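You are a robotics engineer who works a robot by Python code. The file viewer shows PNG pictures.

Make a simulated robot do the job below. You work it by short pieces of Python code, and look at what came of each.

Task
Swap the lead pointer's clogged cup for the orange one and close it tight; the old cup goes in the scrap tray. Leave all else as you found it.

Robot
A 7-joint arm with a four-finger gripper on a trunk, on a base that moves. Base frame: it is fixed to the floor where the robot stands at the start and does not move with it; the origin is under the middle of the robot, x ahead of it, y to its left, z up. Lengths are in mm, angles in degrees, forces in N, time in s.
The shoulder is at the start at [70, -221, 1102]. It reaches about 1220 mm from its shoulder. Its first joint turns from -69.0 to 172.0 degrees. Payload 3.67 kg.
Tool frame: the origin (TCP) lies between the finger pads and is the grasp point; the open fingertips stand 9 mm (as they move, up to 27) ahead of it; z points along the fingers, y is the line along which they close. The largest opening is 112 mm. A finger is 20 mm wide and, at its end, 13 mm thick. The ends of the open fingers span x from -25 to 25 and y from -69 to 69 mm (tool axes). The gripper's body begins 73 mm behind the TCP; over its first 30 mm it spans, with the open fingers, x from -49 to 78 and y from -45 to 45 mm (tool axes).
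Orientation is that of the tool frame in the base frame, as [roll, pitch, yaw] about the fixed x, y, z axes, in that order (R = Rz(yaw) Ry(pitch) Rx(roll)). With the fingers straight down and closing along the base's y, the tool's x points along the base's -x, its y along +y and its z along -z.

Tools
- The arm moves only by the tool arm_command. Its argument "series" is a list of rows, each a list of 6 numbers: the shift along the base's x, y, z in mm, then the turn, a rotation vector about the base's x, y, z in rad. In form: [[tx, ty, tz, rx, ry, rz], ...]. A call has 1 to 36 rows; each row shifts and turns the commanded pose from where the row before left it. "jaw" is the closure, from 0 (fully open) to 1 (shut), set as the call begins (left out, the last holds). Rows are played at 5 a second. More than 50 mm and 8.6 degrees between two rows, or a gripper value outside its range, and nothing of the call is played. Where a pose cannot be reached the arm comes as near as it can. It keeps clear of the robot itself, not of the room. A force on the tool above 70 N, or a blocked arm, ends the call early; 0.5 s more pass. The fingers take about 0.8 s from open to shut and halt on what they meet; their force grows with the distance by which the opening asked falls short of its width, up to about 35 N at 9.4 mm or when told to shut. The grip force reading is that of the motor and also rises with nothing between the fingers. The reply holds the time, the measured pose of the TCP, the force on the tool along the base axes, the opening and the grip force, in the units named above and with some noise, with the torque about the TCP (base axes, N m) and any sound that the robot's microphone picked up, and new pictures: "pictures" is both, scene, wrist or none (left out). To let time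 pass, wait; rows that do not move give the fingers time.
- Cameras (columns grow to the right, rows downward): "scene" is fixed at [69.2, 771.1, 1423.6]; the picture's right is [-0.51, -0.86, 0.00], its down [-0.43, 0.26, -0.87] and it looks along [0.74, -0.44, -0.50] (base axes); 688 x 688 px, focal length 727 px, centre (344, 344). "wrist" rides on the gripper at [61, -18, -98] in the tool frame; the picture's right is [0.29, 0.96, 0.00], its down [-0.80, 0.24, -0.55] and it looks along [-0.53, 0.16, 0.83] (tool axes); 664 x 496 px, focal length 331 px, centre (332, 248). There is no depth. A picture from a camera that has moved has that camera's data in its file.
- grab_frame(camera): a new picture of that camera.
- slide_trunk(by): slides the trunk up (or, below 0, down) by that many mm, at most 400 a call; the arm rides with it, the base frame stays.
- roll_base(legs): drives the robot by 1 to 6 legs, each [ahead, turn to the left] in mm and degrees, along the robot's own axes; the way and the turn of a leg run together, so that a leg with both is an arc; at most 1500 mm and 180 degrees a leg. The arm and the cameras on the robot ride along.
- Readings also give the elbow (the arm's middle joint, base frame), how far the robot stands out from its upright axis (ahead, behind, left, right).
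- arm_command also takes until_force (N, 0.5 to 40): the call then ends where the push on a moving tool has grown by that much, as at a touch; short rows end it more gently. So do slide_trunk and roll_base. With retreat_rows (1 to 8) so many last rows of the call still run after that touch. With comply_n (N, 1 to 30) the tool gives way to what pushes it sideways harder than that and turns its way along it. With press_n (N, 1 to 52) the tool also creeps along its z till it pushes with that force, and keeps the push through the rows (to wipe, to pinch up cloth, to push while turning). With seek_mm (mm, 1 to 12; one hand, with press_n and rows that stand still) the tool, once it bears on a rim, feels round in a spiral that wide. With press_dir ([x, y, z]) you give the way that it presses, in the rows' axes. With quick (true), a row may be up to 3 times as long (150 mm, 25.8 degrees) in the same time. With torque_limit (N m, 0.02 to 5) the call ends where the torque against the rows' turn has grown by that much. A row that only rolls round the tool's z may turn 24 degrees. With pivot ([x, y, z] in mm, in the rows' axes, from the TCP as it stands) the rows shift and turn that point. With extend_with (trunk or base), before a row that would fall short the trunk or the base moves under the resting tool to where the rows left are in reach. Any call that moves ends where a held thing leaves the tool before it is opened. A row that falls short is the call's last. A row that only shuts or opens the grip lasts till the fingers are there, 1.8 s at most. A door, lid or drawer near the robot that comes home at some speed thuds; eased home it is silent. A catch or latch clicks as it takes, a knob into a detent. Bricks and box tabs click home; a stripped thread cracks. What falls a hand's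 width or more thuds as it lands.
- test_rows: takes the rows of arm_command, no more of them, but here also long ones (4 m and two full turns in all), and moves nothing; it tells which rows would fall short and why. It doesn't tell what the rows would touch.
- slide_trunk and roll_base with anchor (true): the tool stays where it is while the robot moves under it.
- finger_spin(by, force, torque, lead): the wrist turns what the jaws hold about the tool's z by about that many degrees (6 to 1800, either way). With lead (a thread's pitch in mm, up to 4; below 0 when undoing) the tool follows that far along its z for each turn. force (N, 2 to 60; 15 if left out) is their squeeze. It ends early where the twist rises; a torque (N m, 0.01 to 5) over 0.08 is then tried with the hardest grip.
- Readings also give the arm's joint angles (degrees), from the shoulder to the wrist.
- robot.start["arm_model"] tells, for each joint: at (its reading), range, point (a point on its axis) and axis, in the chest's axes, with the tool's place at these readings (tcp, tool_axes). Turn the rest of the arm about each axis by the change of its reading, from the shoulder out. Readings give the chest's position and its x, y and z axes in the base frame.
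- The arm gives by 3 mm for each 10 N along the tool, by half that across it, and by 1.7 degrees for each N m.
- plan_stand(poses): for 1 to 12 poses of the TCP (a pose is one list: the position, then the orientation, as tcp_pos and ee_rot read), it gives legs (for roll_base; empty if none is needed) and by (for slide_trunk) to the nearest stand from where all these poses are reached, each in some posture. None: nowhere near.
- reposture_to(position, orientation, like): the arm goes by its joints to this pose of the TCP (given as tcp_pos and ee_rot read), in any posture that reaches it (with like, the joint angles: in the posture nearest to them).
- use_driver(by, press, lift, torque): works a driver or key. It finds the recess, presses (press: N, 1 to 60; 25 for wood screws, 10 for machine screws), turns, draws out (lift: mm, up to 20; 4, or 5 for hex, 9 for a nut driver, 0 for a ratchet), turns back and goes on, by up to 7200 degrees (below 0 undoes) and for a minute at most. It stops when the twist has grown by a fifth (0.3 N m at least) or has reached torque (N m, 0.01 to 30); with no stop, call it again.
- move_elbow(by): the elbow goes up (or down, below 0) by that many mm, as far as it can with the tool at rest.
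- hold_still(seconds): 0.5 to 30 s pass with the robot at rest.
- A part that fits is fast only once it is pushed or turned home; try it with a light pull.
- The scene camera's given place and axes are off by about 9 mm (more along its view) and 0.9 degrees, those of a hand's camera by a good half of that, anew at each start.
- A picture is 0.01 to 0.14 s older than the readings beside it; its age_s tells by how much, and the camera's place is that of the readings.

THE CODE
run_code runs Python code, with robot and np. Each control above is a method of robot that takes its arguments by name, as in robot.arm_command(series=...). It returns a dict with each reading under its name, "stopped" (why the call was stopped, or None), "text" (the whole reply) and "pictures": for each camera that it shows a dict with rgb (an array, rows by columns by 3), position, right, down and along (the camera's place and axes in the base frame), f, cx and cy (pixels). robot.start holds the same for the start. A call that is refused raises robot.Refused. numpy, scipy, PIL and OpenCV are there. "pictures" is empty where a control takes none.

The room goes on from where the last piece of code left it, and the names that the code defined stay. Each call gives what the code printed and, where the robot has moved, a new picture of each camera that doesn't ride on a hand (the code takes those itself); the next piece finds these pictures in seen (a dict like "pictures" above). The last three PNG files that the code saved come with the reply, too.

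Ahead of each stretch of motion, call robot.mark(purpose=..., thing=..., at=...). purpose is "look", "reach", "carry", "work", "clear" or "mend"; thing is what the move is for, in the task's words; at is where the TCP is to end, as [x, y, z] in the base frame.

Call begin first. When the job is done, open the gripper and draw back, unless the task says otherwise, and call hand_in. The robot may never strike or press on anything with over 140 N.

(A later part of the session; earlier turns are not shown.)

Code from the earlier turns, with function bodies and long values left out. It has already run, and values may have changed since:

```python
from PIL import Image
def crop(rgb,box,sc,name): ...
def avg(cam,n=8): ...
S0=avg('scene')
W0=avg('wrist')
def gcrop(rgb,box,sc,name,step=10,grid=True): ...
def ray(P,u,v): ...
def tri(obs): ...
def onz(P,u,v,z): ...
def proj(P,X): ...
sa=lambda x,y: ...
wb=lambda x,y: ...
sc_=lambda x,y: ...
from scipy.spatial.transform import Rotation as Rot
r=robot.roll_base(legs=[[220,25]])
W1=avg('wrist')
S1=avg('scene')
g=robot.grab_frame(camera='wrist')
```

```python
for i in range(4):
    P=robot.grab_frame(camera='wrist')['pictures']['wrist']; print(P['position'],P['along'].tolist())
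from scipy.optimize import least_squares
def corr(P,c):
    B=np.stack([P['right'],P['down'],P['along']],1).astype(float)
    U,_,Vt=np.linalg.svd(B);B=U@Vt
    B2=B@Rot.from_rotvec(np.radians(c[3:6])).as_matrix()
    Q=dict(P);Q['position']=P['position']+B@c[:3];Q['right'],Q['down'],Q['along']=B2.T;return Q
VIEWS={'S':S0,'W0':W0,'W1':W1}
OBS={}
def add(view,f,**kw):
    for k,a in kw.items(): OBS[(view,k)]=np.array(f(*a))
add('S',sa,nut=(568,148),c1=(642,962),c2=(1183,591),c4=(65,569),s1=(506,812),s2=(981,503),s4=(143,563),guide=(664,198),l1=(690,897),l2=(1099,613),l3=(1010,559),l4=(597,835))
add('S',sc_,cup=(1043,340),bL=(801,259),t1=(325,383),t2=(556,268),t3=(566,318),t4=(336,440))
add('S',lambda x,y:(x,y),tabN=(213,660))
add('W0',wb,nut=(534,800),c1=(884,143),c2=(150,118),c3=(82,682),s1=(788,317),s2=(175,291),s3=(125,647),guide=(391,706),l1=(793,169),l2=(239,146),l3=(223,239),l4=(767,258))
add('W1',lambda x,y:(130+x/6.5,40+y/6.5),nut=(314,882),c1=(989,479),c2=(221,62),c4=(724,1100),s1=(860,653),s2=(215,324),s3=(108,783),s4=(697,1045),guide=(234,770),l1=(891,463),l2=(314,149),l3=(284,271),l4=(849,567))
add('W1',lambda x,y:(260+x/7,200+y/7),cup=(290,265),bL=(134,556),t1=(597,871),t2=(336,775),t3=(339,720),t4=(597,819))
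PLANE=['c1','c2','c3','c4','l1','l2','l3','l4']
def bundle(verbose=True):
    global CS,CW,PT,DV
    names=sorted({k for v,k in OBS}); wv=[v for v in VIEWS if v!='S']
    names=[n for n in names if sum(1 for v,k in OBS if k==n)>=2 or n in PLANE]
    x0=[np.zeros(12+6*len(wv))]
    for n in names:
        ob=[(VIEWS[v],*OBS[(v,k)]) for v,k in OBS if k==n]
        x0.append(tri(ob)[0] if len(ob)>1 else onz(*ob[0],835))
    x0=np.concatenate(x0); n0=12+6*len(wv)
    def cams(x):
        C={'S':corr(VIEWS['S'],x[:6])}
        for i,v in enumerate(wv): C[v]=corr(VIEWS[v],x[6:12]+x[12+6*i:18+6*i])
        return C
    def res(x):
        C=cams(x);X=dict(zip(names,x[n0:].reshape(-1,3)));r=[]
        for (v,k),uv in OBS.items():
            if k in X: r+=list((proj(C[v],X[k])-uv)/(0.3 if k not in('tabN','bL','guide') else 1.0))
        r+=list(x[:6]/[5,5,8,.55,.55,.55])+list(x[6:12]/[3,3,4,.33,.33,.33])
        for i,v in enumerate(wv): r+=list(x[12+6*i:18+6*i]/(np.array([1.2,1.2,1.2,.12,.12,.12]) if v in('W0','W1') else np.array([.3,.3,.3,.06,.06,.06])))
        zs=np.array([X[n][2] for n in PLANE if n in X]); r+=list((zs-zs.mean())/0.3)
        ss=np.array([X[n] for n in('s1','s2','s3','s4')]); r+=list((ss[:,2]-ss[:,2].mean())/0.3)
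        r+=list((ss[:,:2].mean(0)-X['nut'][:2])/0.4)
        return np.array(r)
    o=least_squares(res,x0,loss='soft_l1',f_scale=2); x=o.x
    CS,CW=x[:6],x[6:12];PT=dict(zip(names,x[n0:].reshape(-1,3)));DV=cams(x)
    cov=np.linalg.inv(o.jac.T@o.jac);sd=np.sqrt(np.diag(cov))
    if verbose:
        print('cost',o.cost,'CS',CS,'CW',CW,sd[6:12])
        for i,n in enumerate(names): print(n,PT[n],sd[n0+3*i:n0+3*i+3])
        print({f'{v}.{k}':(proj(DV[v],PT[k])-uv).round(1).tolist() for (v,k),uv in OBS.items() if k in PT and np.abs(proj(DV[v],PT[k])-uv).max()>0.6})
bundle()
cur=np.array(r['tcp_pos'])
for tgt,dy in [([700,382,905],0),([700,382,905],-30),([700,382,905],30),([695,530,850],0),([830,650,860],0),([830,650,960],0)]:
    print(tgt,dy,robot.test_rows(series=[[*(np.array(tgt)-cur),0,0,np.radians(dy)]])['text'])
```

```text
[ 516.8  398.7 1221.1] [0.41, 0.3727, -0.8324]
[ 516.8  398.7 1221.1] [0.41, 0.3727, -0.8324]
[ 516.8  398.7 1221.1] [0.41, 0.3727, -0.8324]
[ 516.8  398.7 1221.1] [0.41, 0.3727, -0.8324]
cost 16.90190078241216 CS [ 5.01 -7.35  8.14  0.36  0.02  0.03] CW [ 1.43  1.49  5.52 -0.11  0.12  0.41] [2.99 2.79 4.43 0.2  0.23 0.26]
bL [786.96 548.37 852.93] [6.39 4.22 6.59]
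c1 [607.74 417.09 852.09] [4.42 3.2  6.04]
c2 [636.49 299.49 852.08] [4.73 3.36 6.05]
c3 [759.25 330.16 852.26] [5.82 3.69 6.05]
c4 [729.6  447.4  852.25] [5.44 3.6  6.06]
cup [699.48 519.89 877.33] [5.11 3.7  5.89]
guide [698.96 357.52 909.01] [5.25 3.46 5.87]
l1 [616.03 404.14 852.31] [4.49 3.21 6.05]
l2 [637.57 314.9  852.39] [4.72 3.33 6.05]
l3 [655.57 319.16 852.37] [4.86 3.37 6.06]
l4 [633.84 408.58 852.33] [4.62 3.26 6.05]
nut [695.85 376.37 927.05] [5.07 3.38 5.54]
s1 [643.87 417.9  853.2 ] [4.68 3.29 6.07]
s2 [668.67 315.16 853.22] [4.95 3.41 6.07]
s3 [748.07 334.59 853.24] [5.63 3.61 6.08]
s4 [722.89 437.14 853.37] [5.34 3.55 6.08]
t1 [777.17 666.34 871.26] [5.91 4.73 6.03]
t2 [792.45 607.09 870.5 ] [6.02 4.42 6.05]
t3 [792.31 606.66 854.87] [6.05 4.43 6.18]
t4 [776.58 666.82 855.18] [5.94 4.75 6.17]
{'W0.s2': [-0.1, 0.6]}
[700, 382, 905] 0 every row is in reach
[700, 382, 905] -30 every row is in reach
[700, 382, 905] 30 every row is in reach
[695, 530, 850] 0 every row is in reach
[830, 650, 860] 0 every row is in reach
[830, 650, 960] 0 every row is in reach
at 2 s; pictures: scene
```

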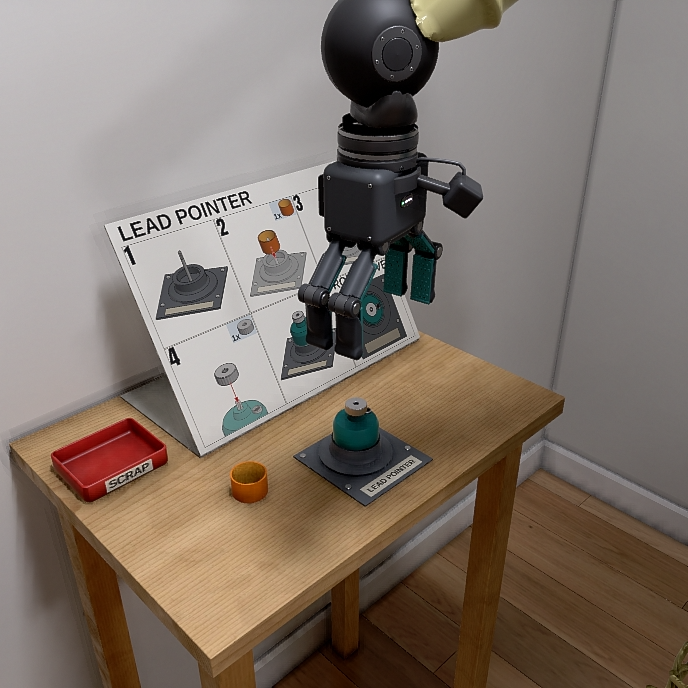

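```python
LAST=r
def pose(r=None):
    r=r or LAST
    return np.array(r['tcp_pos'],float),Rot.from_euler('xyz',r['ee_rot'],degrees=True)
def Rdown(yaw): return Rot.from_euler('xyz',[180,0,yaw],degrees=True)
def show(r):
    global LAST
    if 'tcp_pos' in r: LAST=r
    skip=('elbow','trunk travel','robot x','stands out','chest')
    print(' | '.join(l for l in r['text'].split('\n') if not l.startswith(skip)))
    return r
def path_rows(p0,wps,rv=np.zeros(3),vmax=40,n=None,blend=25,rwin=(0,1)):
    P=[np.array(p0,float)]+[np.array(w,float) for w in wps]
    pts=[P[0]]
    for i in range(1,len(P)-1):
        a,b,c=P[i-1],P[i],P[i+1]
        la,lc=np.linalg.norm(a-b),np.linalg.norm(c-b)
        A=b+(a-b)/la*min(blend,la*(0.5 if i>1 else 0.9));C=b+(c-b)/lc*min(blend,lc*(0.5 if i<len(P)-2 else 0.9))
        for t in np.linspace(0,1,12): pts.append((1-t)**2*A+2*t*(1-t)*b+t*t*C)
    pts.append(P[-1]);pts=np.array(pts)
    s=np.r_[0,np.cumsum(np.linalg.norm(np.diff(pts,axis=0),axis=1)+1e-9)];L=s[-1]
    if n is None: n=max(2,int(np.ceil(L/vmax*1.35))+1,int(np.ceil(np.degrees(np.linalg.norm(rv))/7*1.35/(rwin[1]-rwin[0]))))
    t=(np.arange(n)+.5)/n;v=np.minimum(1,np.minimum(t,1-t)/0.25);u=np.r_[0,np.cumsum(v)]/v.sum()
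    Q=np.stack([np.interp(u*L,s,pts[:,k]) for k in range(3)],1)
    ur=np.clip((u-rwin[0])/(rwin[1]-rwin[0]),0,1)
    return [[*map(float,Q[i+1]-Q[i]),*map(float,rv*(ur[i+1]-ur[i]))] for i in range(n)]
def go(wps,yaw=None,vmax=40,n=None,blend=25,rwin=(0,1),still=0,**kw):
    p,R=pose()
    rv=np.zeros(3) if yaw is None else (Rdown(yaw)*R.inv()).as_rotvec()
    rows=path_rows(p,wps,rv,vmax,n,blend,rwin)+[[0]*6]*still
    return show(robot.arm_command(series=rows,**kw))
YAW=194
robot.mark(purpose='reach',thing="lead pointer's nut",at=[696,376,990])
r=go([[696,376,990]],yaw=YAW,jaw=0.6)
W2=avg('wrist');S2=avg('scene');R2=r
print({k:np.array(v).tolist() for k,v in W2.items() if k!='rgb'})
gcrop(W2['rgb'],(0,0,664,496),1.8,'a.png',step=50)
gcrop(S2['rgb'],(285,290,440,470),6,'b.png')
```

```text
clock: 4.3 | tcp_pos: [696.3, 376.9, 992.0] | ee_rot: [179.7, 0.0, -166.2] | wrist_force: [0.2, -0.8, 0.3] | ft_torque: [0.05, -0.02, -0.01] | finger_gap: 45.1 | grip_force: 0.1 | joint angles: [153.5, -6.0, 33.9, 114.2, -14.9, -41.2, 56.2] | joints allow a turn about the tool's z of: [40.0, -270.0]
{'position': [639.9, 345.5, 1089.8], 'right': [-0.5082, 0.8612, 0.0056], 'down': [0.7172, 0.4196, 0.5565], 'along': [0.477, 0.2868, -0.8308], 'f': 330.6, 'cx': 332.0, 'cy': 248.0, 'age_s': 0.082}
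at 4 s; pictures: scene, a.png, b.png
```

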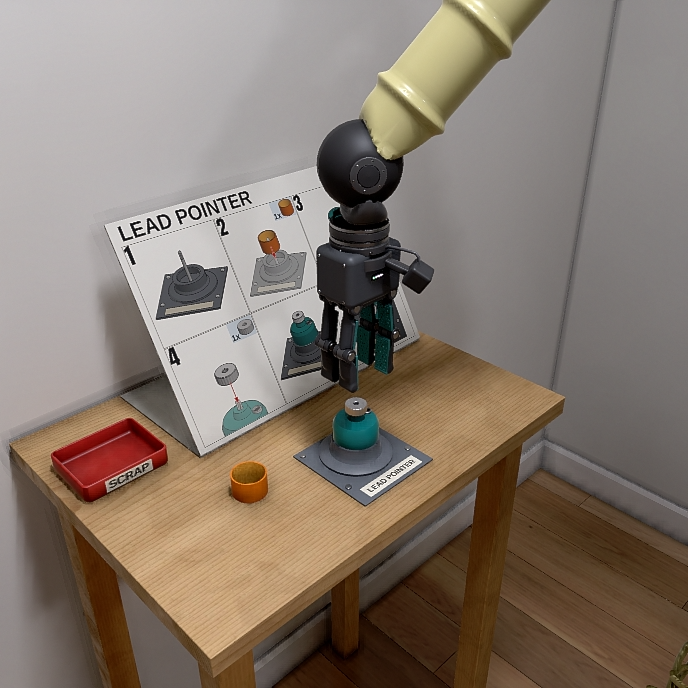

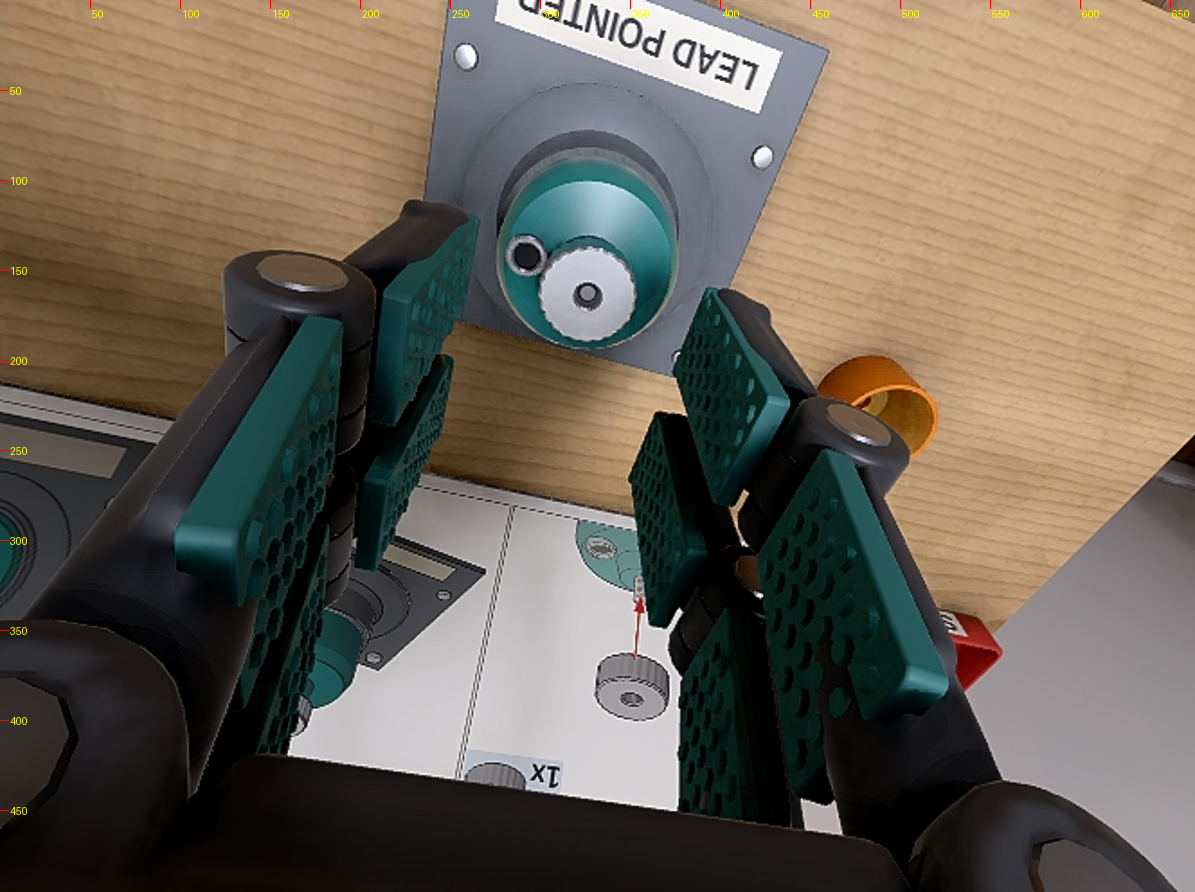

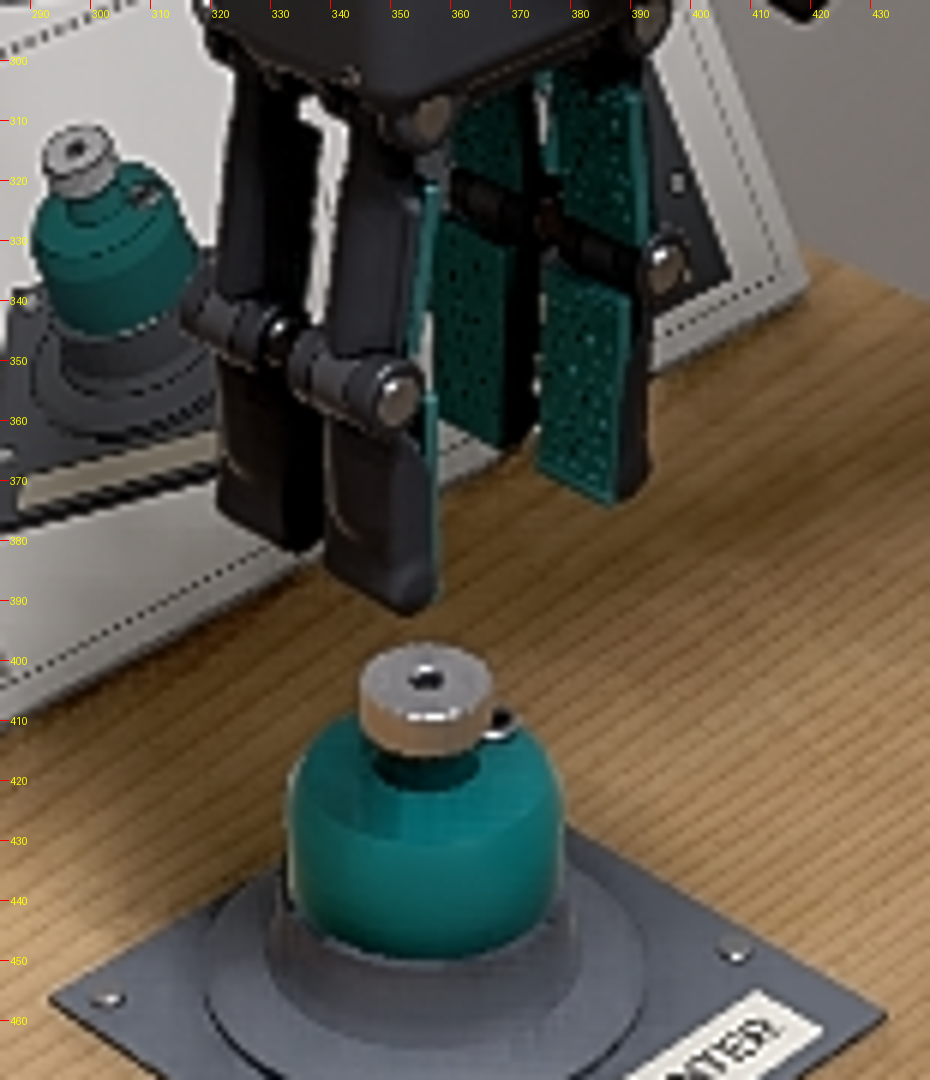

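```python
gcrop(W2['rgb'],(235,0,470,210),5,'a.png')
gcrop(W2['rgb'],(190,100,300,330),5,'b.png')
gcrop(W2['rgb'],(340,145,450,360),5,'c.png')
```

```text
at 4 s; pictures: a.png, b.png, c.png
```

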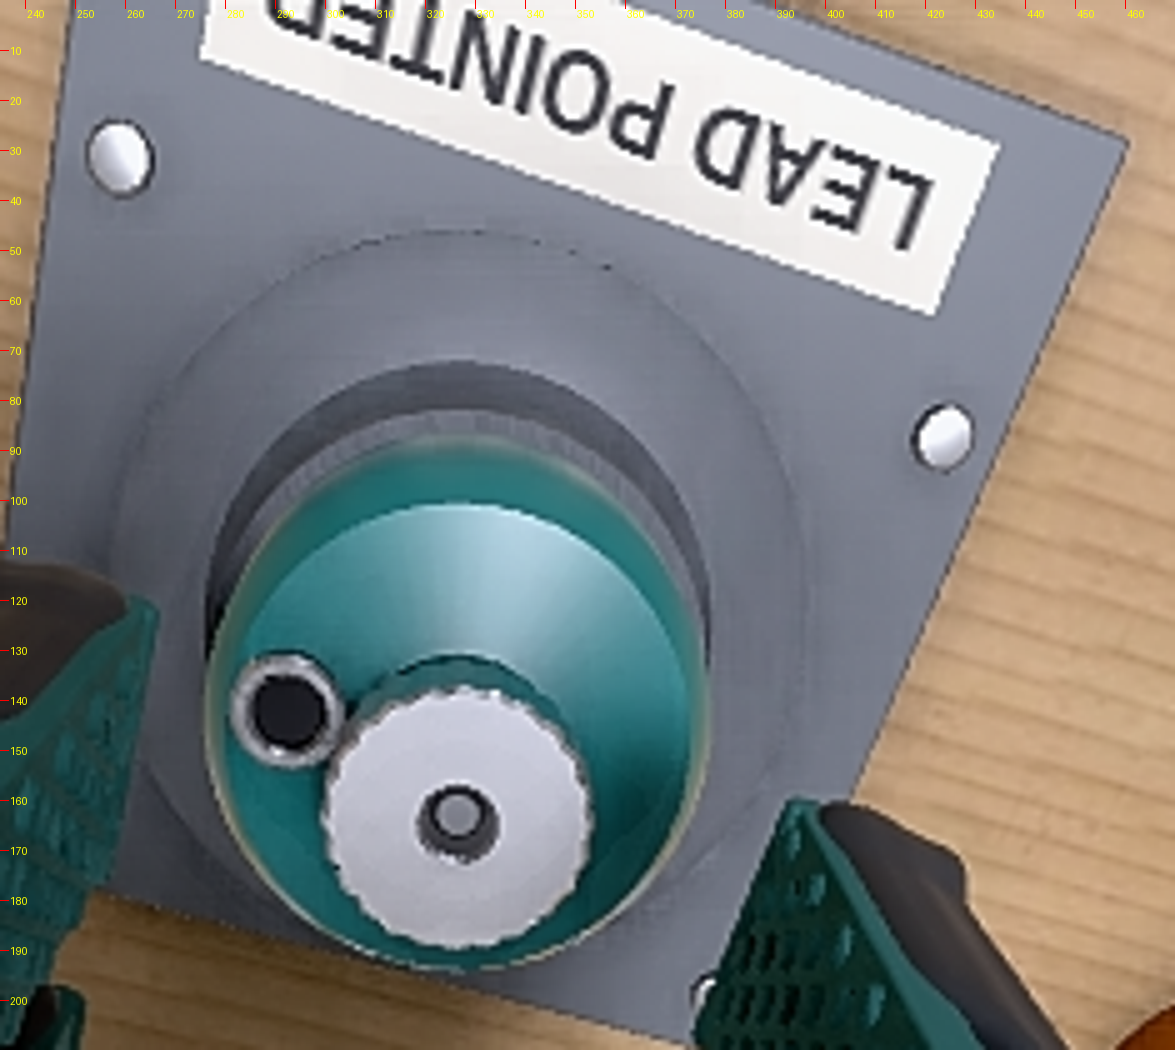

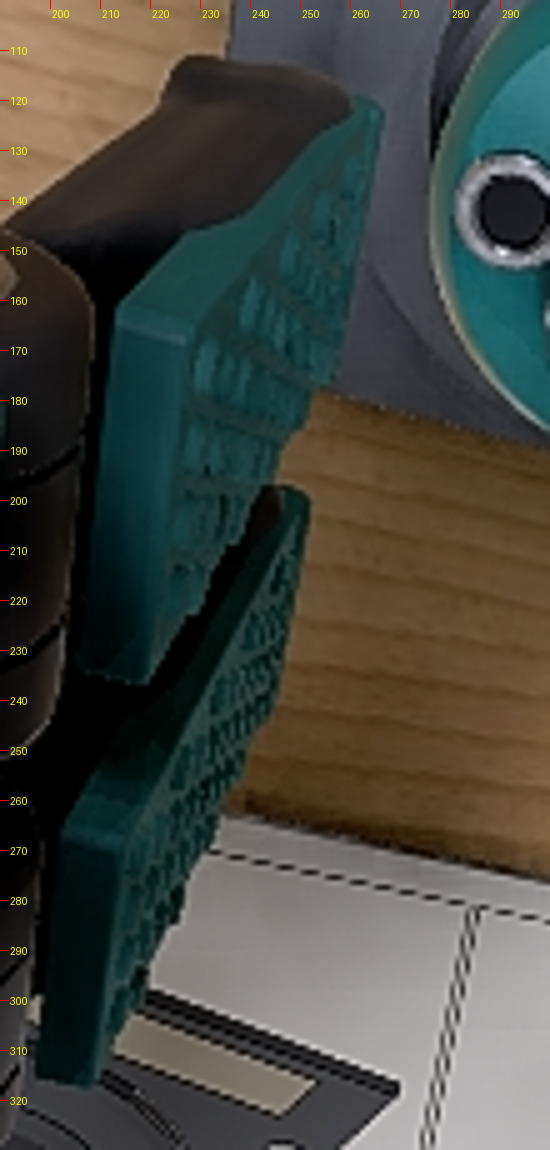

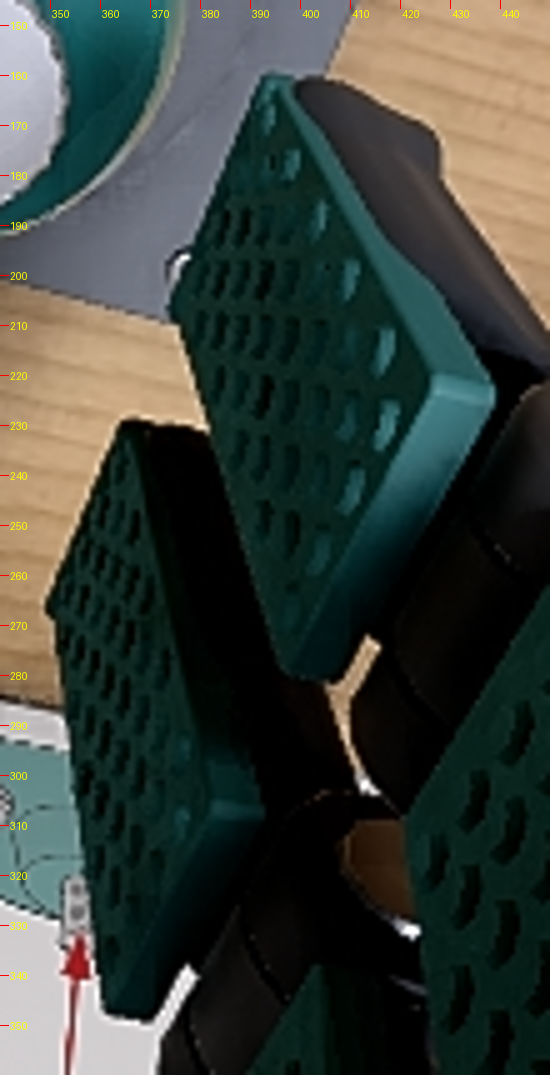

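```python
gcrop(W1['rgb'],(0,80,160,350),4,'a2.png')
gcrop(W1['rgb'],(415,190,615,430),5,'b2.png')
gcrop(S1['rgb'],(290,230,450,370),7,'c2.png')
```

```text
at 4 s; pictures: a2.png, b2.png, c2.png
```

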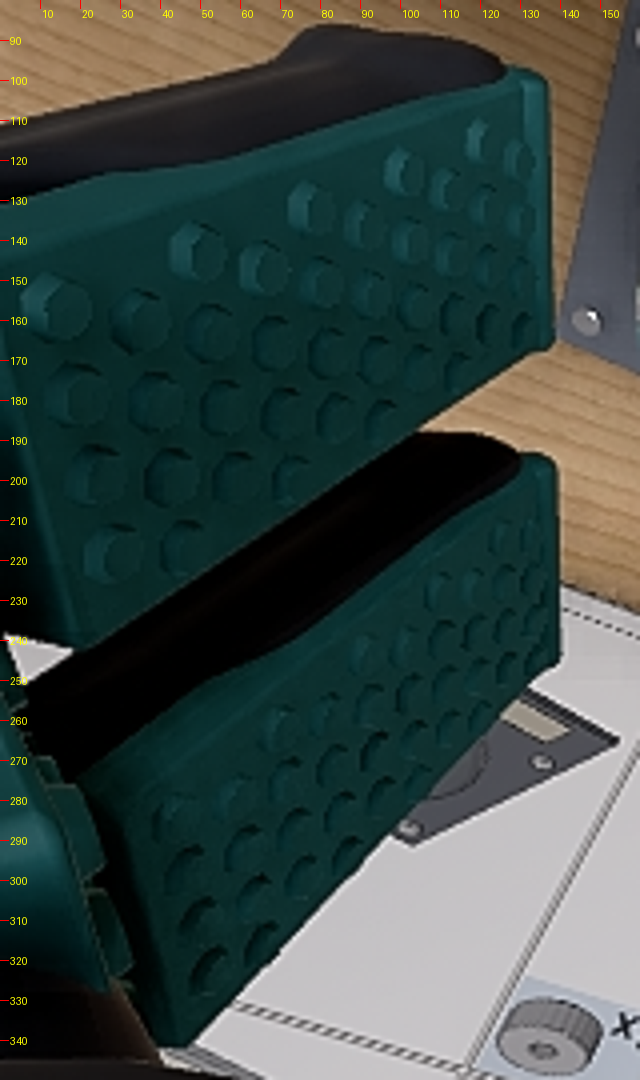

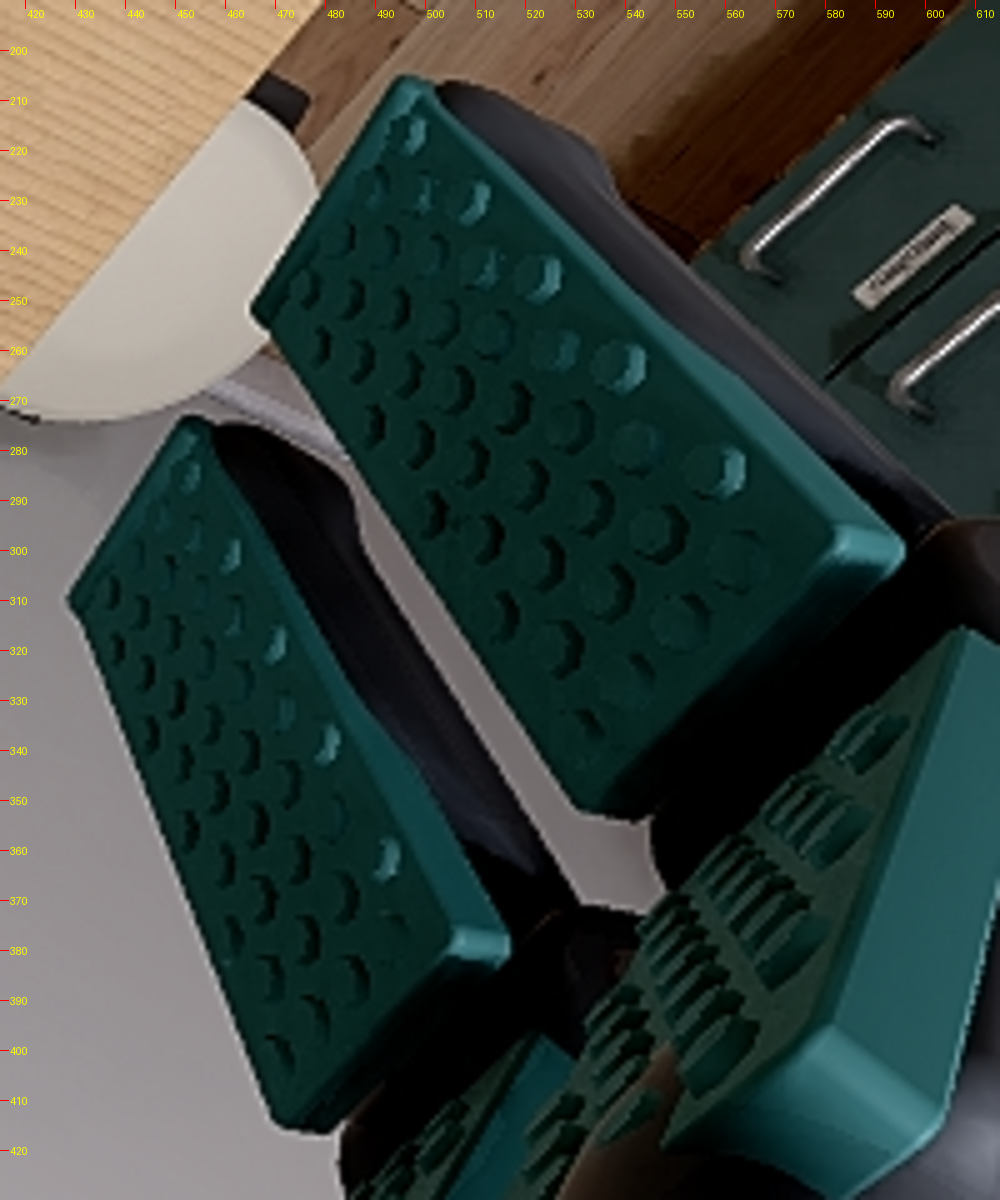

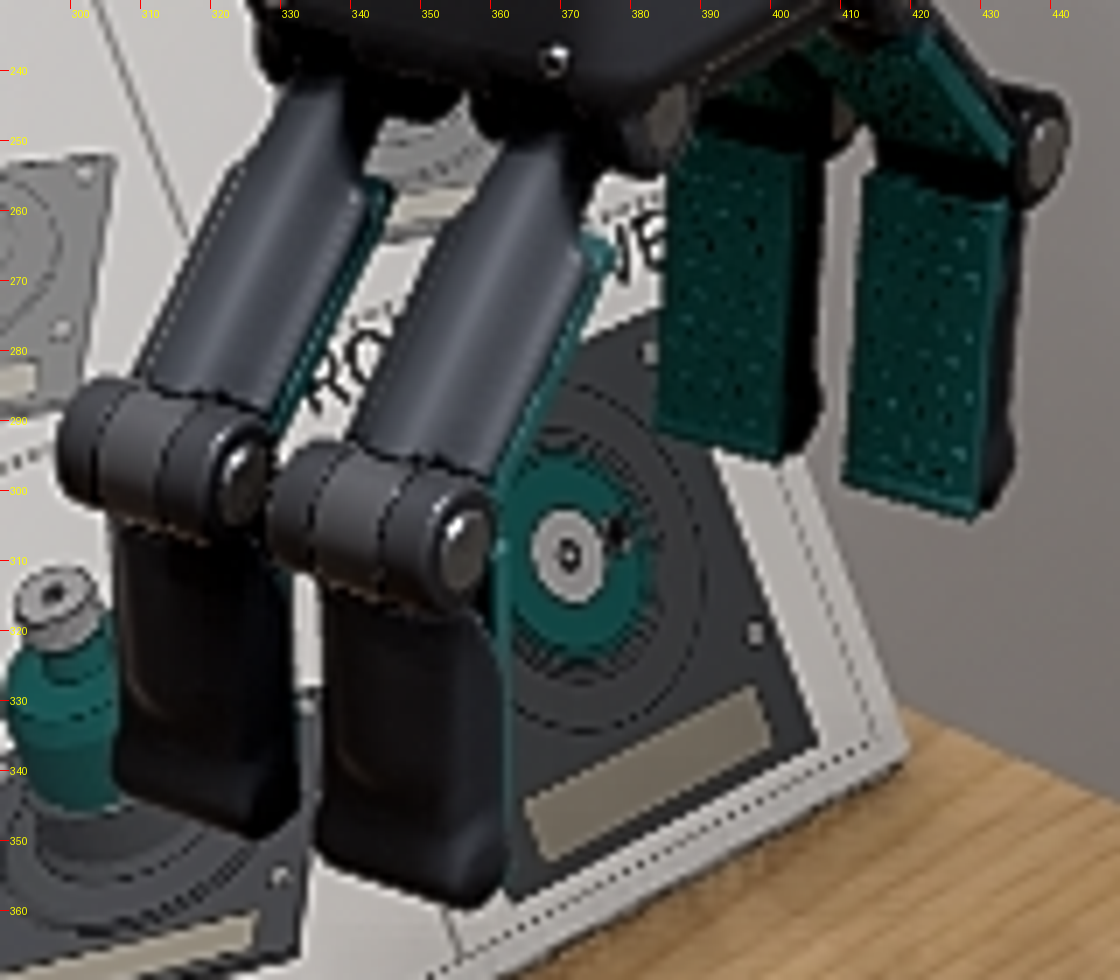

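```python
def Bmat(P):
    B=np.stack([P['right'],P['down'],P['along']],1).astype(float);U,_,Vt=np.linalg.svd(B);return U@Vt
def mount(P,r):
    p,R=pose(r);return R.inv().apply(P['position']-p),R.as_matrix().T@Bmat(P)
m0=mount(W0,robot.start);m2=mount(W2,R2);print(m0,m2)
MP=(m0[0]+m2[0])/2;MB=Rot.from_matrix([m0[1],m2[1]]).mean().as_matrix()
def toolpose(P):
    R=Bmat(P)@MB.T;return P['position']-R@MP,R
TC={'position':MP,'right':MB[:,0],'down':MB[:,1],'along':MB[:,2],'f':330.6,'cx':332.,'cy':248.}
VIEWS['W2']=W2
add('W2',lambda x,y:(235+x/5,y/5),nut=(458,821),c1=(1130,143),l1=(1001,146),l4=(934,316),l3=(198,57),s1=(942,437),s2=(120,158),guide=(288,711))
FW=[(112.3,-1,'o',1,136.5,100),(112.3,-1,'i',1,138.5,166.5),(112.3,-1,'i',-1,139,195.5),(112.3,-1,'o',-1,139.75,245.5),
(112.3,1,'o',1,495,205.6),(112.3,1,'i',1,465,252),(112.3,1,'i',-1,451.4,274),(112.3,1,'o',-1,428.4,310.2),
(45.1,-1,'o',1,266.6,121.6),(45.1,-1,'i',1,257,176),(45.1,-1,'i',-1,251.8,199.4),(45.1,-1,'o',-1,245.8,241),
(45.1,1,'o',1,392.6,160.2),(45.1,1,'i',1,373.8,207),(45.1,1,'i',-1,364.4,229.8),(45.1,1,'o',-1,349.2,266.4)]
f1=lambda x,y:(290+x/7,230+y/7);f2=lambda x,y:(285+x/6,290+y/6)
FS=[('W1',112.3,-1,'o',1,*f1(975,519)),('W1',112.3,-1,'i',1,*f1(843,484)),('W1',112.3,-1,'i',-1,*f1(778,460)),('W1',112.3,-1,'o',-1,*f1(657,430)),
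('W2',45.1,-1,'o',1,*f2(613,506)),('W2',45.1,-1,'i',1,*f2(536,468)),('W2',45.1,-1,'i',-1,*f2(503,449))]
def bundle(verbose=True):
    global CS,CW,PT,DV,FP
    names=sorted({k for v,k in OBS}); wv=[v for v in VIEWS if v!='S']
    names=[n for n in names if sum(1 for v,k in OBS if k==n)>=2]
    x0=[np.zeros(12+6*len(wv)),[24.3,5.7,0.3,8.5,25]]
    for n in names: x0.append(tri([(VIEWS[v],*OBS[(v,k)]) for v,k in OBS if k==n])[0])
    x0=np.concatenate(x0); nf=12+6*len(wv); n0=nf+5
    def cams(x):
        C={'S':corr(VIEWS['S'],x[:6])}
        for i,v in enumerate(wv): C[v]=corr(corr(VIEWS[v],x[12+6*i:18+6*i]),x[6:12])
        return C
    def fpt(x,g,sy,io,sx):
        xo,xi,dy,z1,z2=x[nf:n0];return np.array([sx*(xo if io=='o' else xi),sy*(g/2+dy),z1 if g>100 else z2])
    def fres(x):
        T=corr(TC,x[6:12]);r=[]
        for g,sy,io,sx,u,v in FW: r+=list((proj(T,fpt(x,g,sy,io,sx))-[u,v])/0.9)
        Sx=corr(VIEWS['S'],x[:6])
        for w,g,sy,io,sx,u,v in FS:
            i=wv.index(w);p,R=toolpose(corr(VIEWS[w],x[12+6*i:18+6*i]));r+=list((proj(Sx,p+R@fpt(x,g,sy,io,sx))-[u,v])/0.6)
        return r
    def res(x):
        C=cams(x);X=dict(zip(names,x[n0:].reshape(-1,3)));r=fres(x)
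        for (v,k),uv in OBS.items():
            if k in X: r+=list((proj(C[v],X[k])-uv)/(0.3 if k not in('tabN','bL','guide') else 1.0))
        r+=list(x[:6]/[5,5,8,.55,.55,.55])+list(x[6:12]/[3,3,4,.33,.33,.33])
        r+=list((x[nf:n0]-[24.3,5.7,0.3,8.5,25])/[.7,.7,.7,1,2])
        for i,v in enumerate(wv): r+=list(x[12+6*i:18+6*i]/(np.array([1.2,1.2,1.2,.12,.12,.12]) if v in('W0',) else np.array([.3,.3,.3,.08,.08,.08])))
        zs=np.array([X[n][2] for n in PLANE if n in X]); r+=list((zs-zs.mean())/0.3)
        ss=np.array([X[n] for n in('s1','s2','s3','s4')]); r+=list((ss[:,2]-ss[:,2].mean())/0.3)
        r+=list((ss[:,:2].mean(0)-X['nut'][:2])/0.4)
        return np.array(r)
    o=least_squares(res,x0,loss='soft_l1',f_scale=2); x=o.x
    CS,CW,FP=x[:6],x[6:12],x[nf:n0];PT=dict(zip(names,x[n0:].reshape(-1,3)));DV=cams(x)
    cov=np.linalg.inv(o.jac.T@o.jac);sd=np.sqrt(np.diag(cov))
    if verbose:
        print('cost',o.cost,'CS',CS,'CW',CW,sd[6:12],'FP',FP,sd[nf:n0]);print(x[12:nf].reshape(-1,6))
        print('fres',np.array(fres(x)).round(1))
        for i,n in enumerate(names): print(n,PT[n],sd[n0+3*i:n0+3*i+3])
        print({f'{v}.{k}':(proj(DV[v],PT[k])-uv).round(1).tolist() for (v,k),uv in OBS.items() if k in PT and np.abs(proj(DV[v],PT[k])-uv).max()>0.6})
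bundle()
```

```text
(array([ 61.1, -18. , -98.6]), array([[ 0.29, -0.8 , -0.53],
       [ 0.96,  0.24,  0.16],
       [-0.  , -0.55,  0.83]])) (array([ 62.26, -16.53, -97.89]), array([[ 0.29, -0.8 , -0.53],
       [ 0.96,  0.24,  0.16],
       [-0.  , -0.56,  0.83]]))
cost 31.4364276627106 CS [ 6.26 -7.6  13.34  0.09 -0.24 -0.27] CW [4.78 2.02 9.94 0.05 0.45 0.24] [0.33 0.57 0.88 0.13 0.13 0.09] FP [24.96  5.17  0.47  8.25 25.69] [0.16 0.13 0.2  0.89 0.93]
[[-0.09  0.18 -0.43 -0.06 -0.02 -0.03]
 [ 0.21 -0.14  0.12  0.06  0.11  0.04]
 [-0.15  0.16 -0.06 -0.04 -0.05  0.02]]
fres [ 0.3  0.1 -0.3  0.1 -0.2  0.7  0.2 -0.5 -0.3 -0.3  0.   0.3  0.1 -0.4  0.1 -0.3  0.2  0.1 -0.2 -0.8  0.6  0.4 -1.3  0.4  0.5 -0.4 -0.3  0.3  0.2 -0.8  0.1
 -0.1 -0.3 -0.1  0.5 -0.5  0.4  0.7 -0.1 -0.5 -1.3 -0.  -0.2 -0.2 -1.3 -0.4]
bL [781.27 551.96 852.71] [2.52 1.23 2.73]
c1 [604.81 421.09 852.79] [0.6  0.5  1.24]
c2 [633.74 304.92 852.77] [0.63 0.57 1.25]
c4 [724.7  451.77 852.87] [0.9  0.61 1.27]
cup [694.96 523.22 877.35] [0.9  0.67 1.42]
guide [696.06 362.88 908.42] [0.88 0.57 1.76]
l1 [612.82 408.27 853.1 ] [0.6  0.49 1.24]
l2 [634.72 320.15 853.09] [0.63 0.54 1.25]
l3 [652.51 324.44 853.03] [0.6  0.53 1.25]
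l4 [630.38 412.68 853.08] [0.6  0.5  1.24]
nut [692.01 381.13 926.72] [0.54 0.41 1.16]
s1 [640.38 421.94 853.69] [0.6  0.51 1.26]
s2 [665.7  320.69 853.61] [0.6  0.54 1.27]
s3 [743.68 340.29 853.64] [0.82 0.59 1.29]
s4 [718.33 441.54 853.75] [0.81 0.58 1.29]
t1 [771.01 668.63 870.88] [1.3  1.14 1.61]
t2 [786.47 610.09 870.05] [1.3  0.98 1.59]
t3 [786.25 609.67 854.58] [1.32 0.98 1.63]
t4 [770.35 669.11 854.97] [1.32 1.15 1.66]
{'S.guide': [-0.9, 0.2], 'W0.s2': [-0.1, 0.7]}
at 4 s; pictures: none, as the robot has not moved
```

```python
MP=m0[0].copy();MB=m0[1].copy()
TC={'position':MP,'right':MB[:,0],'down':MB[:,1],'along':MB[:,2],'f':330.6,'cx':332.,'cy':248.}
def now():
    P=robot.grab_frame(camera='wrist')['pictures']['wrist'];p,R=toolpose(P);return p,Rot.from_matrix(R)
p,R=now();print(p,R.as_euler('xyz',degrees=True))
bundle()
def overlay(P,circles,box,sc,name,pts=()):
    from PIL import ImageDraw
    im=Image.fromarray(P['rgb']).crop(box); im=im.resize((int(im.width*sc),int(im.height*sc)),Image.BICUBIC);d=ImageDraw.Draw(im)
    for c,rad in circles:
        t=np.linspace(0,2*np.pi,60,endpoint=False);X=np.array(c)+rad*np.stack([np.cos(t),np.sin(t),0*t],1)
        for u in (proj(P,X)-box[:2])*sc: d.ellipse([u[0]-1.2,u[1]-1.2,u[0]+1.2,u[1]+1.2],fill=(255,0,0))
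    for X in pts:
        u=(proj(P,X)-box[:2])*sc; d.line([u[0]-5,u[1],u[0]+5,u[1]],fill=(255,255,0));d.line([u[0],u[1]-5,u[0],u[1]+5],fill=(255,255,0))
    im.save(name)
N=PT['nut'];cx,cy,zn=N
circ=[((cx,cy,zn),13),((cx,cy,zn-10.5),13),((cx,cy,zn-27),26.5),((cx,cy,zn-52),27.3),((cx,cy,zn-18),11)]
Sx=corr(S1,CS)
overlay(Sx,circ,(315,385,400,480),11,'a.png');overlay(DV['W2'],circ,(255,60,400,210),7,'b.png')
```

```text
[695.02 378.07 991.41] [ 179.7     0.11 -166.22]
cost 31.520060395919202 CS [ 6.47 -6.99 12.73  0.09 -0.26 -0.25] CW [ 5.58  1.64 10.04  0.04  0.45  0.25] [0.33 0.57 0.88 0.13 0.14 0.09] FP [24.95  5.17  0.47  8.22 25.67] [0.16 0.13 0.2  0.89 0.94]
[[-0.14  0.03 -0.47 -0.05 -0.02 -0.04]
 [ 0.21 -0.11  0.14  0.05  0.11  0.03]
 [-0.16  0.15 -0.08 -0.03 -0.05  0.02]]
fres [ 0.3  0.1 -0.3  0.  -0.2  0.7  0.1 -0.5 -0.3 -0.3  0.   0.3  0.1 -0.3  0.1 -0.3  0.2  0.1 -0.2 -0.8  0.6  0.4 -1.3  0.4  0.5 -0.3 -0.3  0.3  0.2 -0.8  0.1
 -0.1 -0.3 -0.1  0.5 -0.5  0.4  0.7 -0.1 -0.6 -1.3 -0.  -0.2 -0.2 -1.4 -0.4]
bL [780.65 552.56 852.51] [2.52 1.23 2.73]
c1 [604.18 421.67 852.53] [0.6  0.5  1.24]
c2 [633.11 305.52 852.51] [0.63 0.57 1.26]
c4 [724.09 452.36 852.61] [0.9  0.61 1.27]
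cup [694.32 523.8  877.14] [0.9  0.67 1.42]
guide [695.42 363.45 908.16] [0.88 0.57 1.76]
l1 [612.19 408.85 852.84] [0.59 0.49 1.24]
l2 [634.09 320.75 852.83] [0.63 0.54 1.25]
l3 [651.88 325.03 852.77] [0.59 0.53 1.25]
l4 [629.75 413.26 852.81] [0.6  0.5  1.24]
nut [691.37 381.7  926.46] [0.54 0.41 1.16]
s1 [639.75 422.52 853.43] [0.6  0.51 1.26]
s2 [665.07 321.28 853.34] [0.6  0.54 1.27]
s3 [743.05 340.88 853.39] [0.82 0.59 1.29]
s4 [717.71 442.12 853.49] [0.81 0.58 1.29]
t1 [770.37 669.23 870.72] [1.3  1.14 1.61]
t2 [785.84 610.69 869.87] [1.3  0.98 1.59]
t3 [785.63 610.28 854.4 ] [1.32 0.99 1.63]
t4 [769.71 669.71 854.81] [1.32 1.15 1.66]
{'S.guide': [-0.9, 0.2], 'W0.s2': [-0.1, 0.7]}
at 4 s; pictures: a.png, b.png
```

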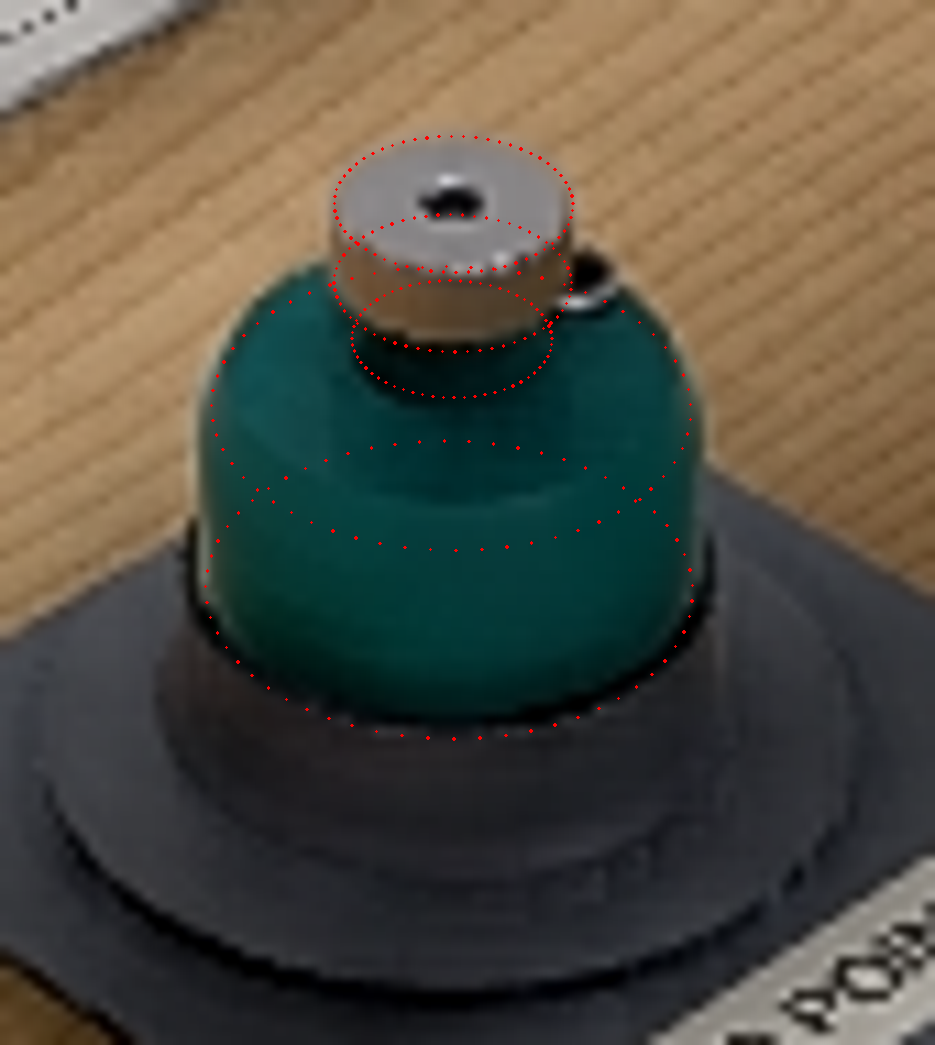

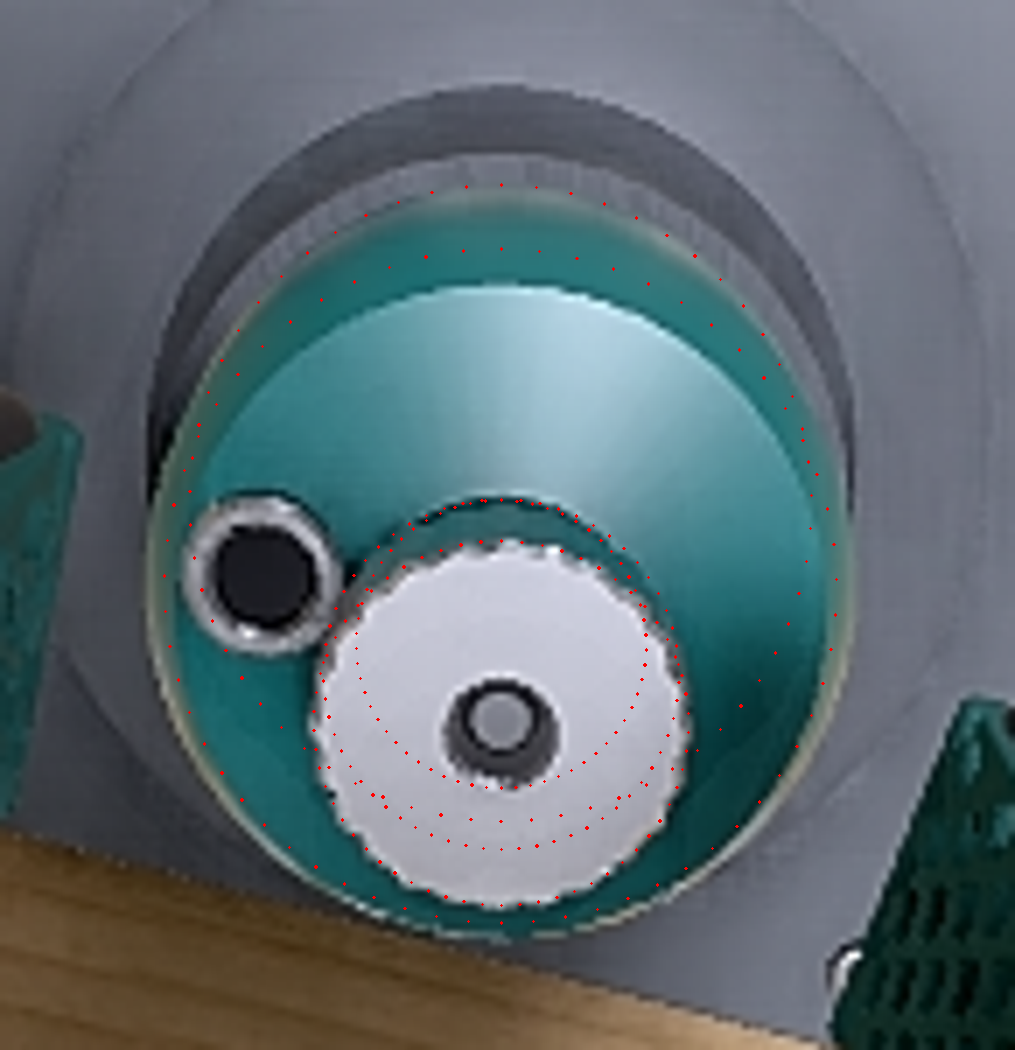

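```python
robot.mark(purpose='reach',thing="lead pointer's nut",at=[692,381,944.5])
r=go([[692,381.2,944.5]],yaw=YAW,vmax=25,still=1)
p,R=now();print(p,R.as_euler('xyz',degrees=True))
W3=avg('wrist');S3=avg('scene');R3=r
T=corr(TC,CW)
gcrop(W3['rgb'],(200,100,440,330),5,'a.png')
gcrop(S3['rgb'],(305,350,410,480),8,'b.png')
```

```text
clock: 5.6 | tcp_pos: [690.9, 381.5, 942.1] | ee_rot: [179.9, -0.1, -166.1] | wrist_force: [-0.1, 0.4, 0.5] | ft_torque: [0.02, 0.0, 0.01] | finger_gap: 45.1 | grip_force: 0.1 | joint angles: [150.2, -9.0, 32.8, 114.9, -15.0, -36.2, 56.6] | joints allow a turn about the tool's z of: [30.0, -270.0]
[691.93 380.65 942.58] [-179.98    0.08 -166.1 ]
at 6 s; pictures: scene, a.png, b.png
```

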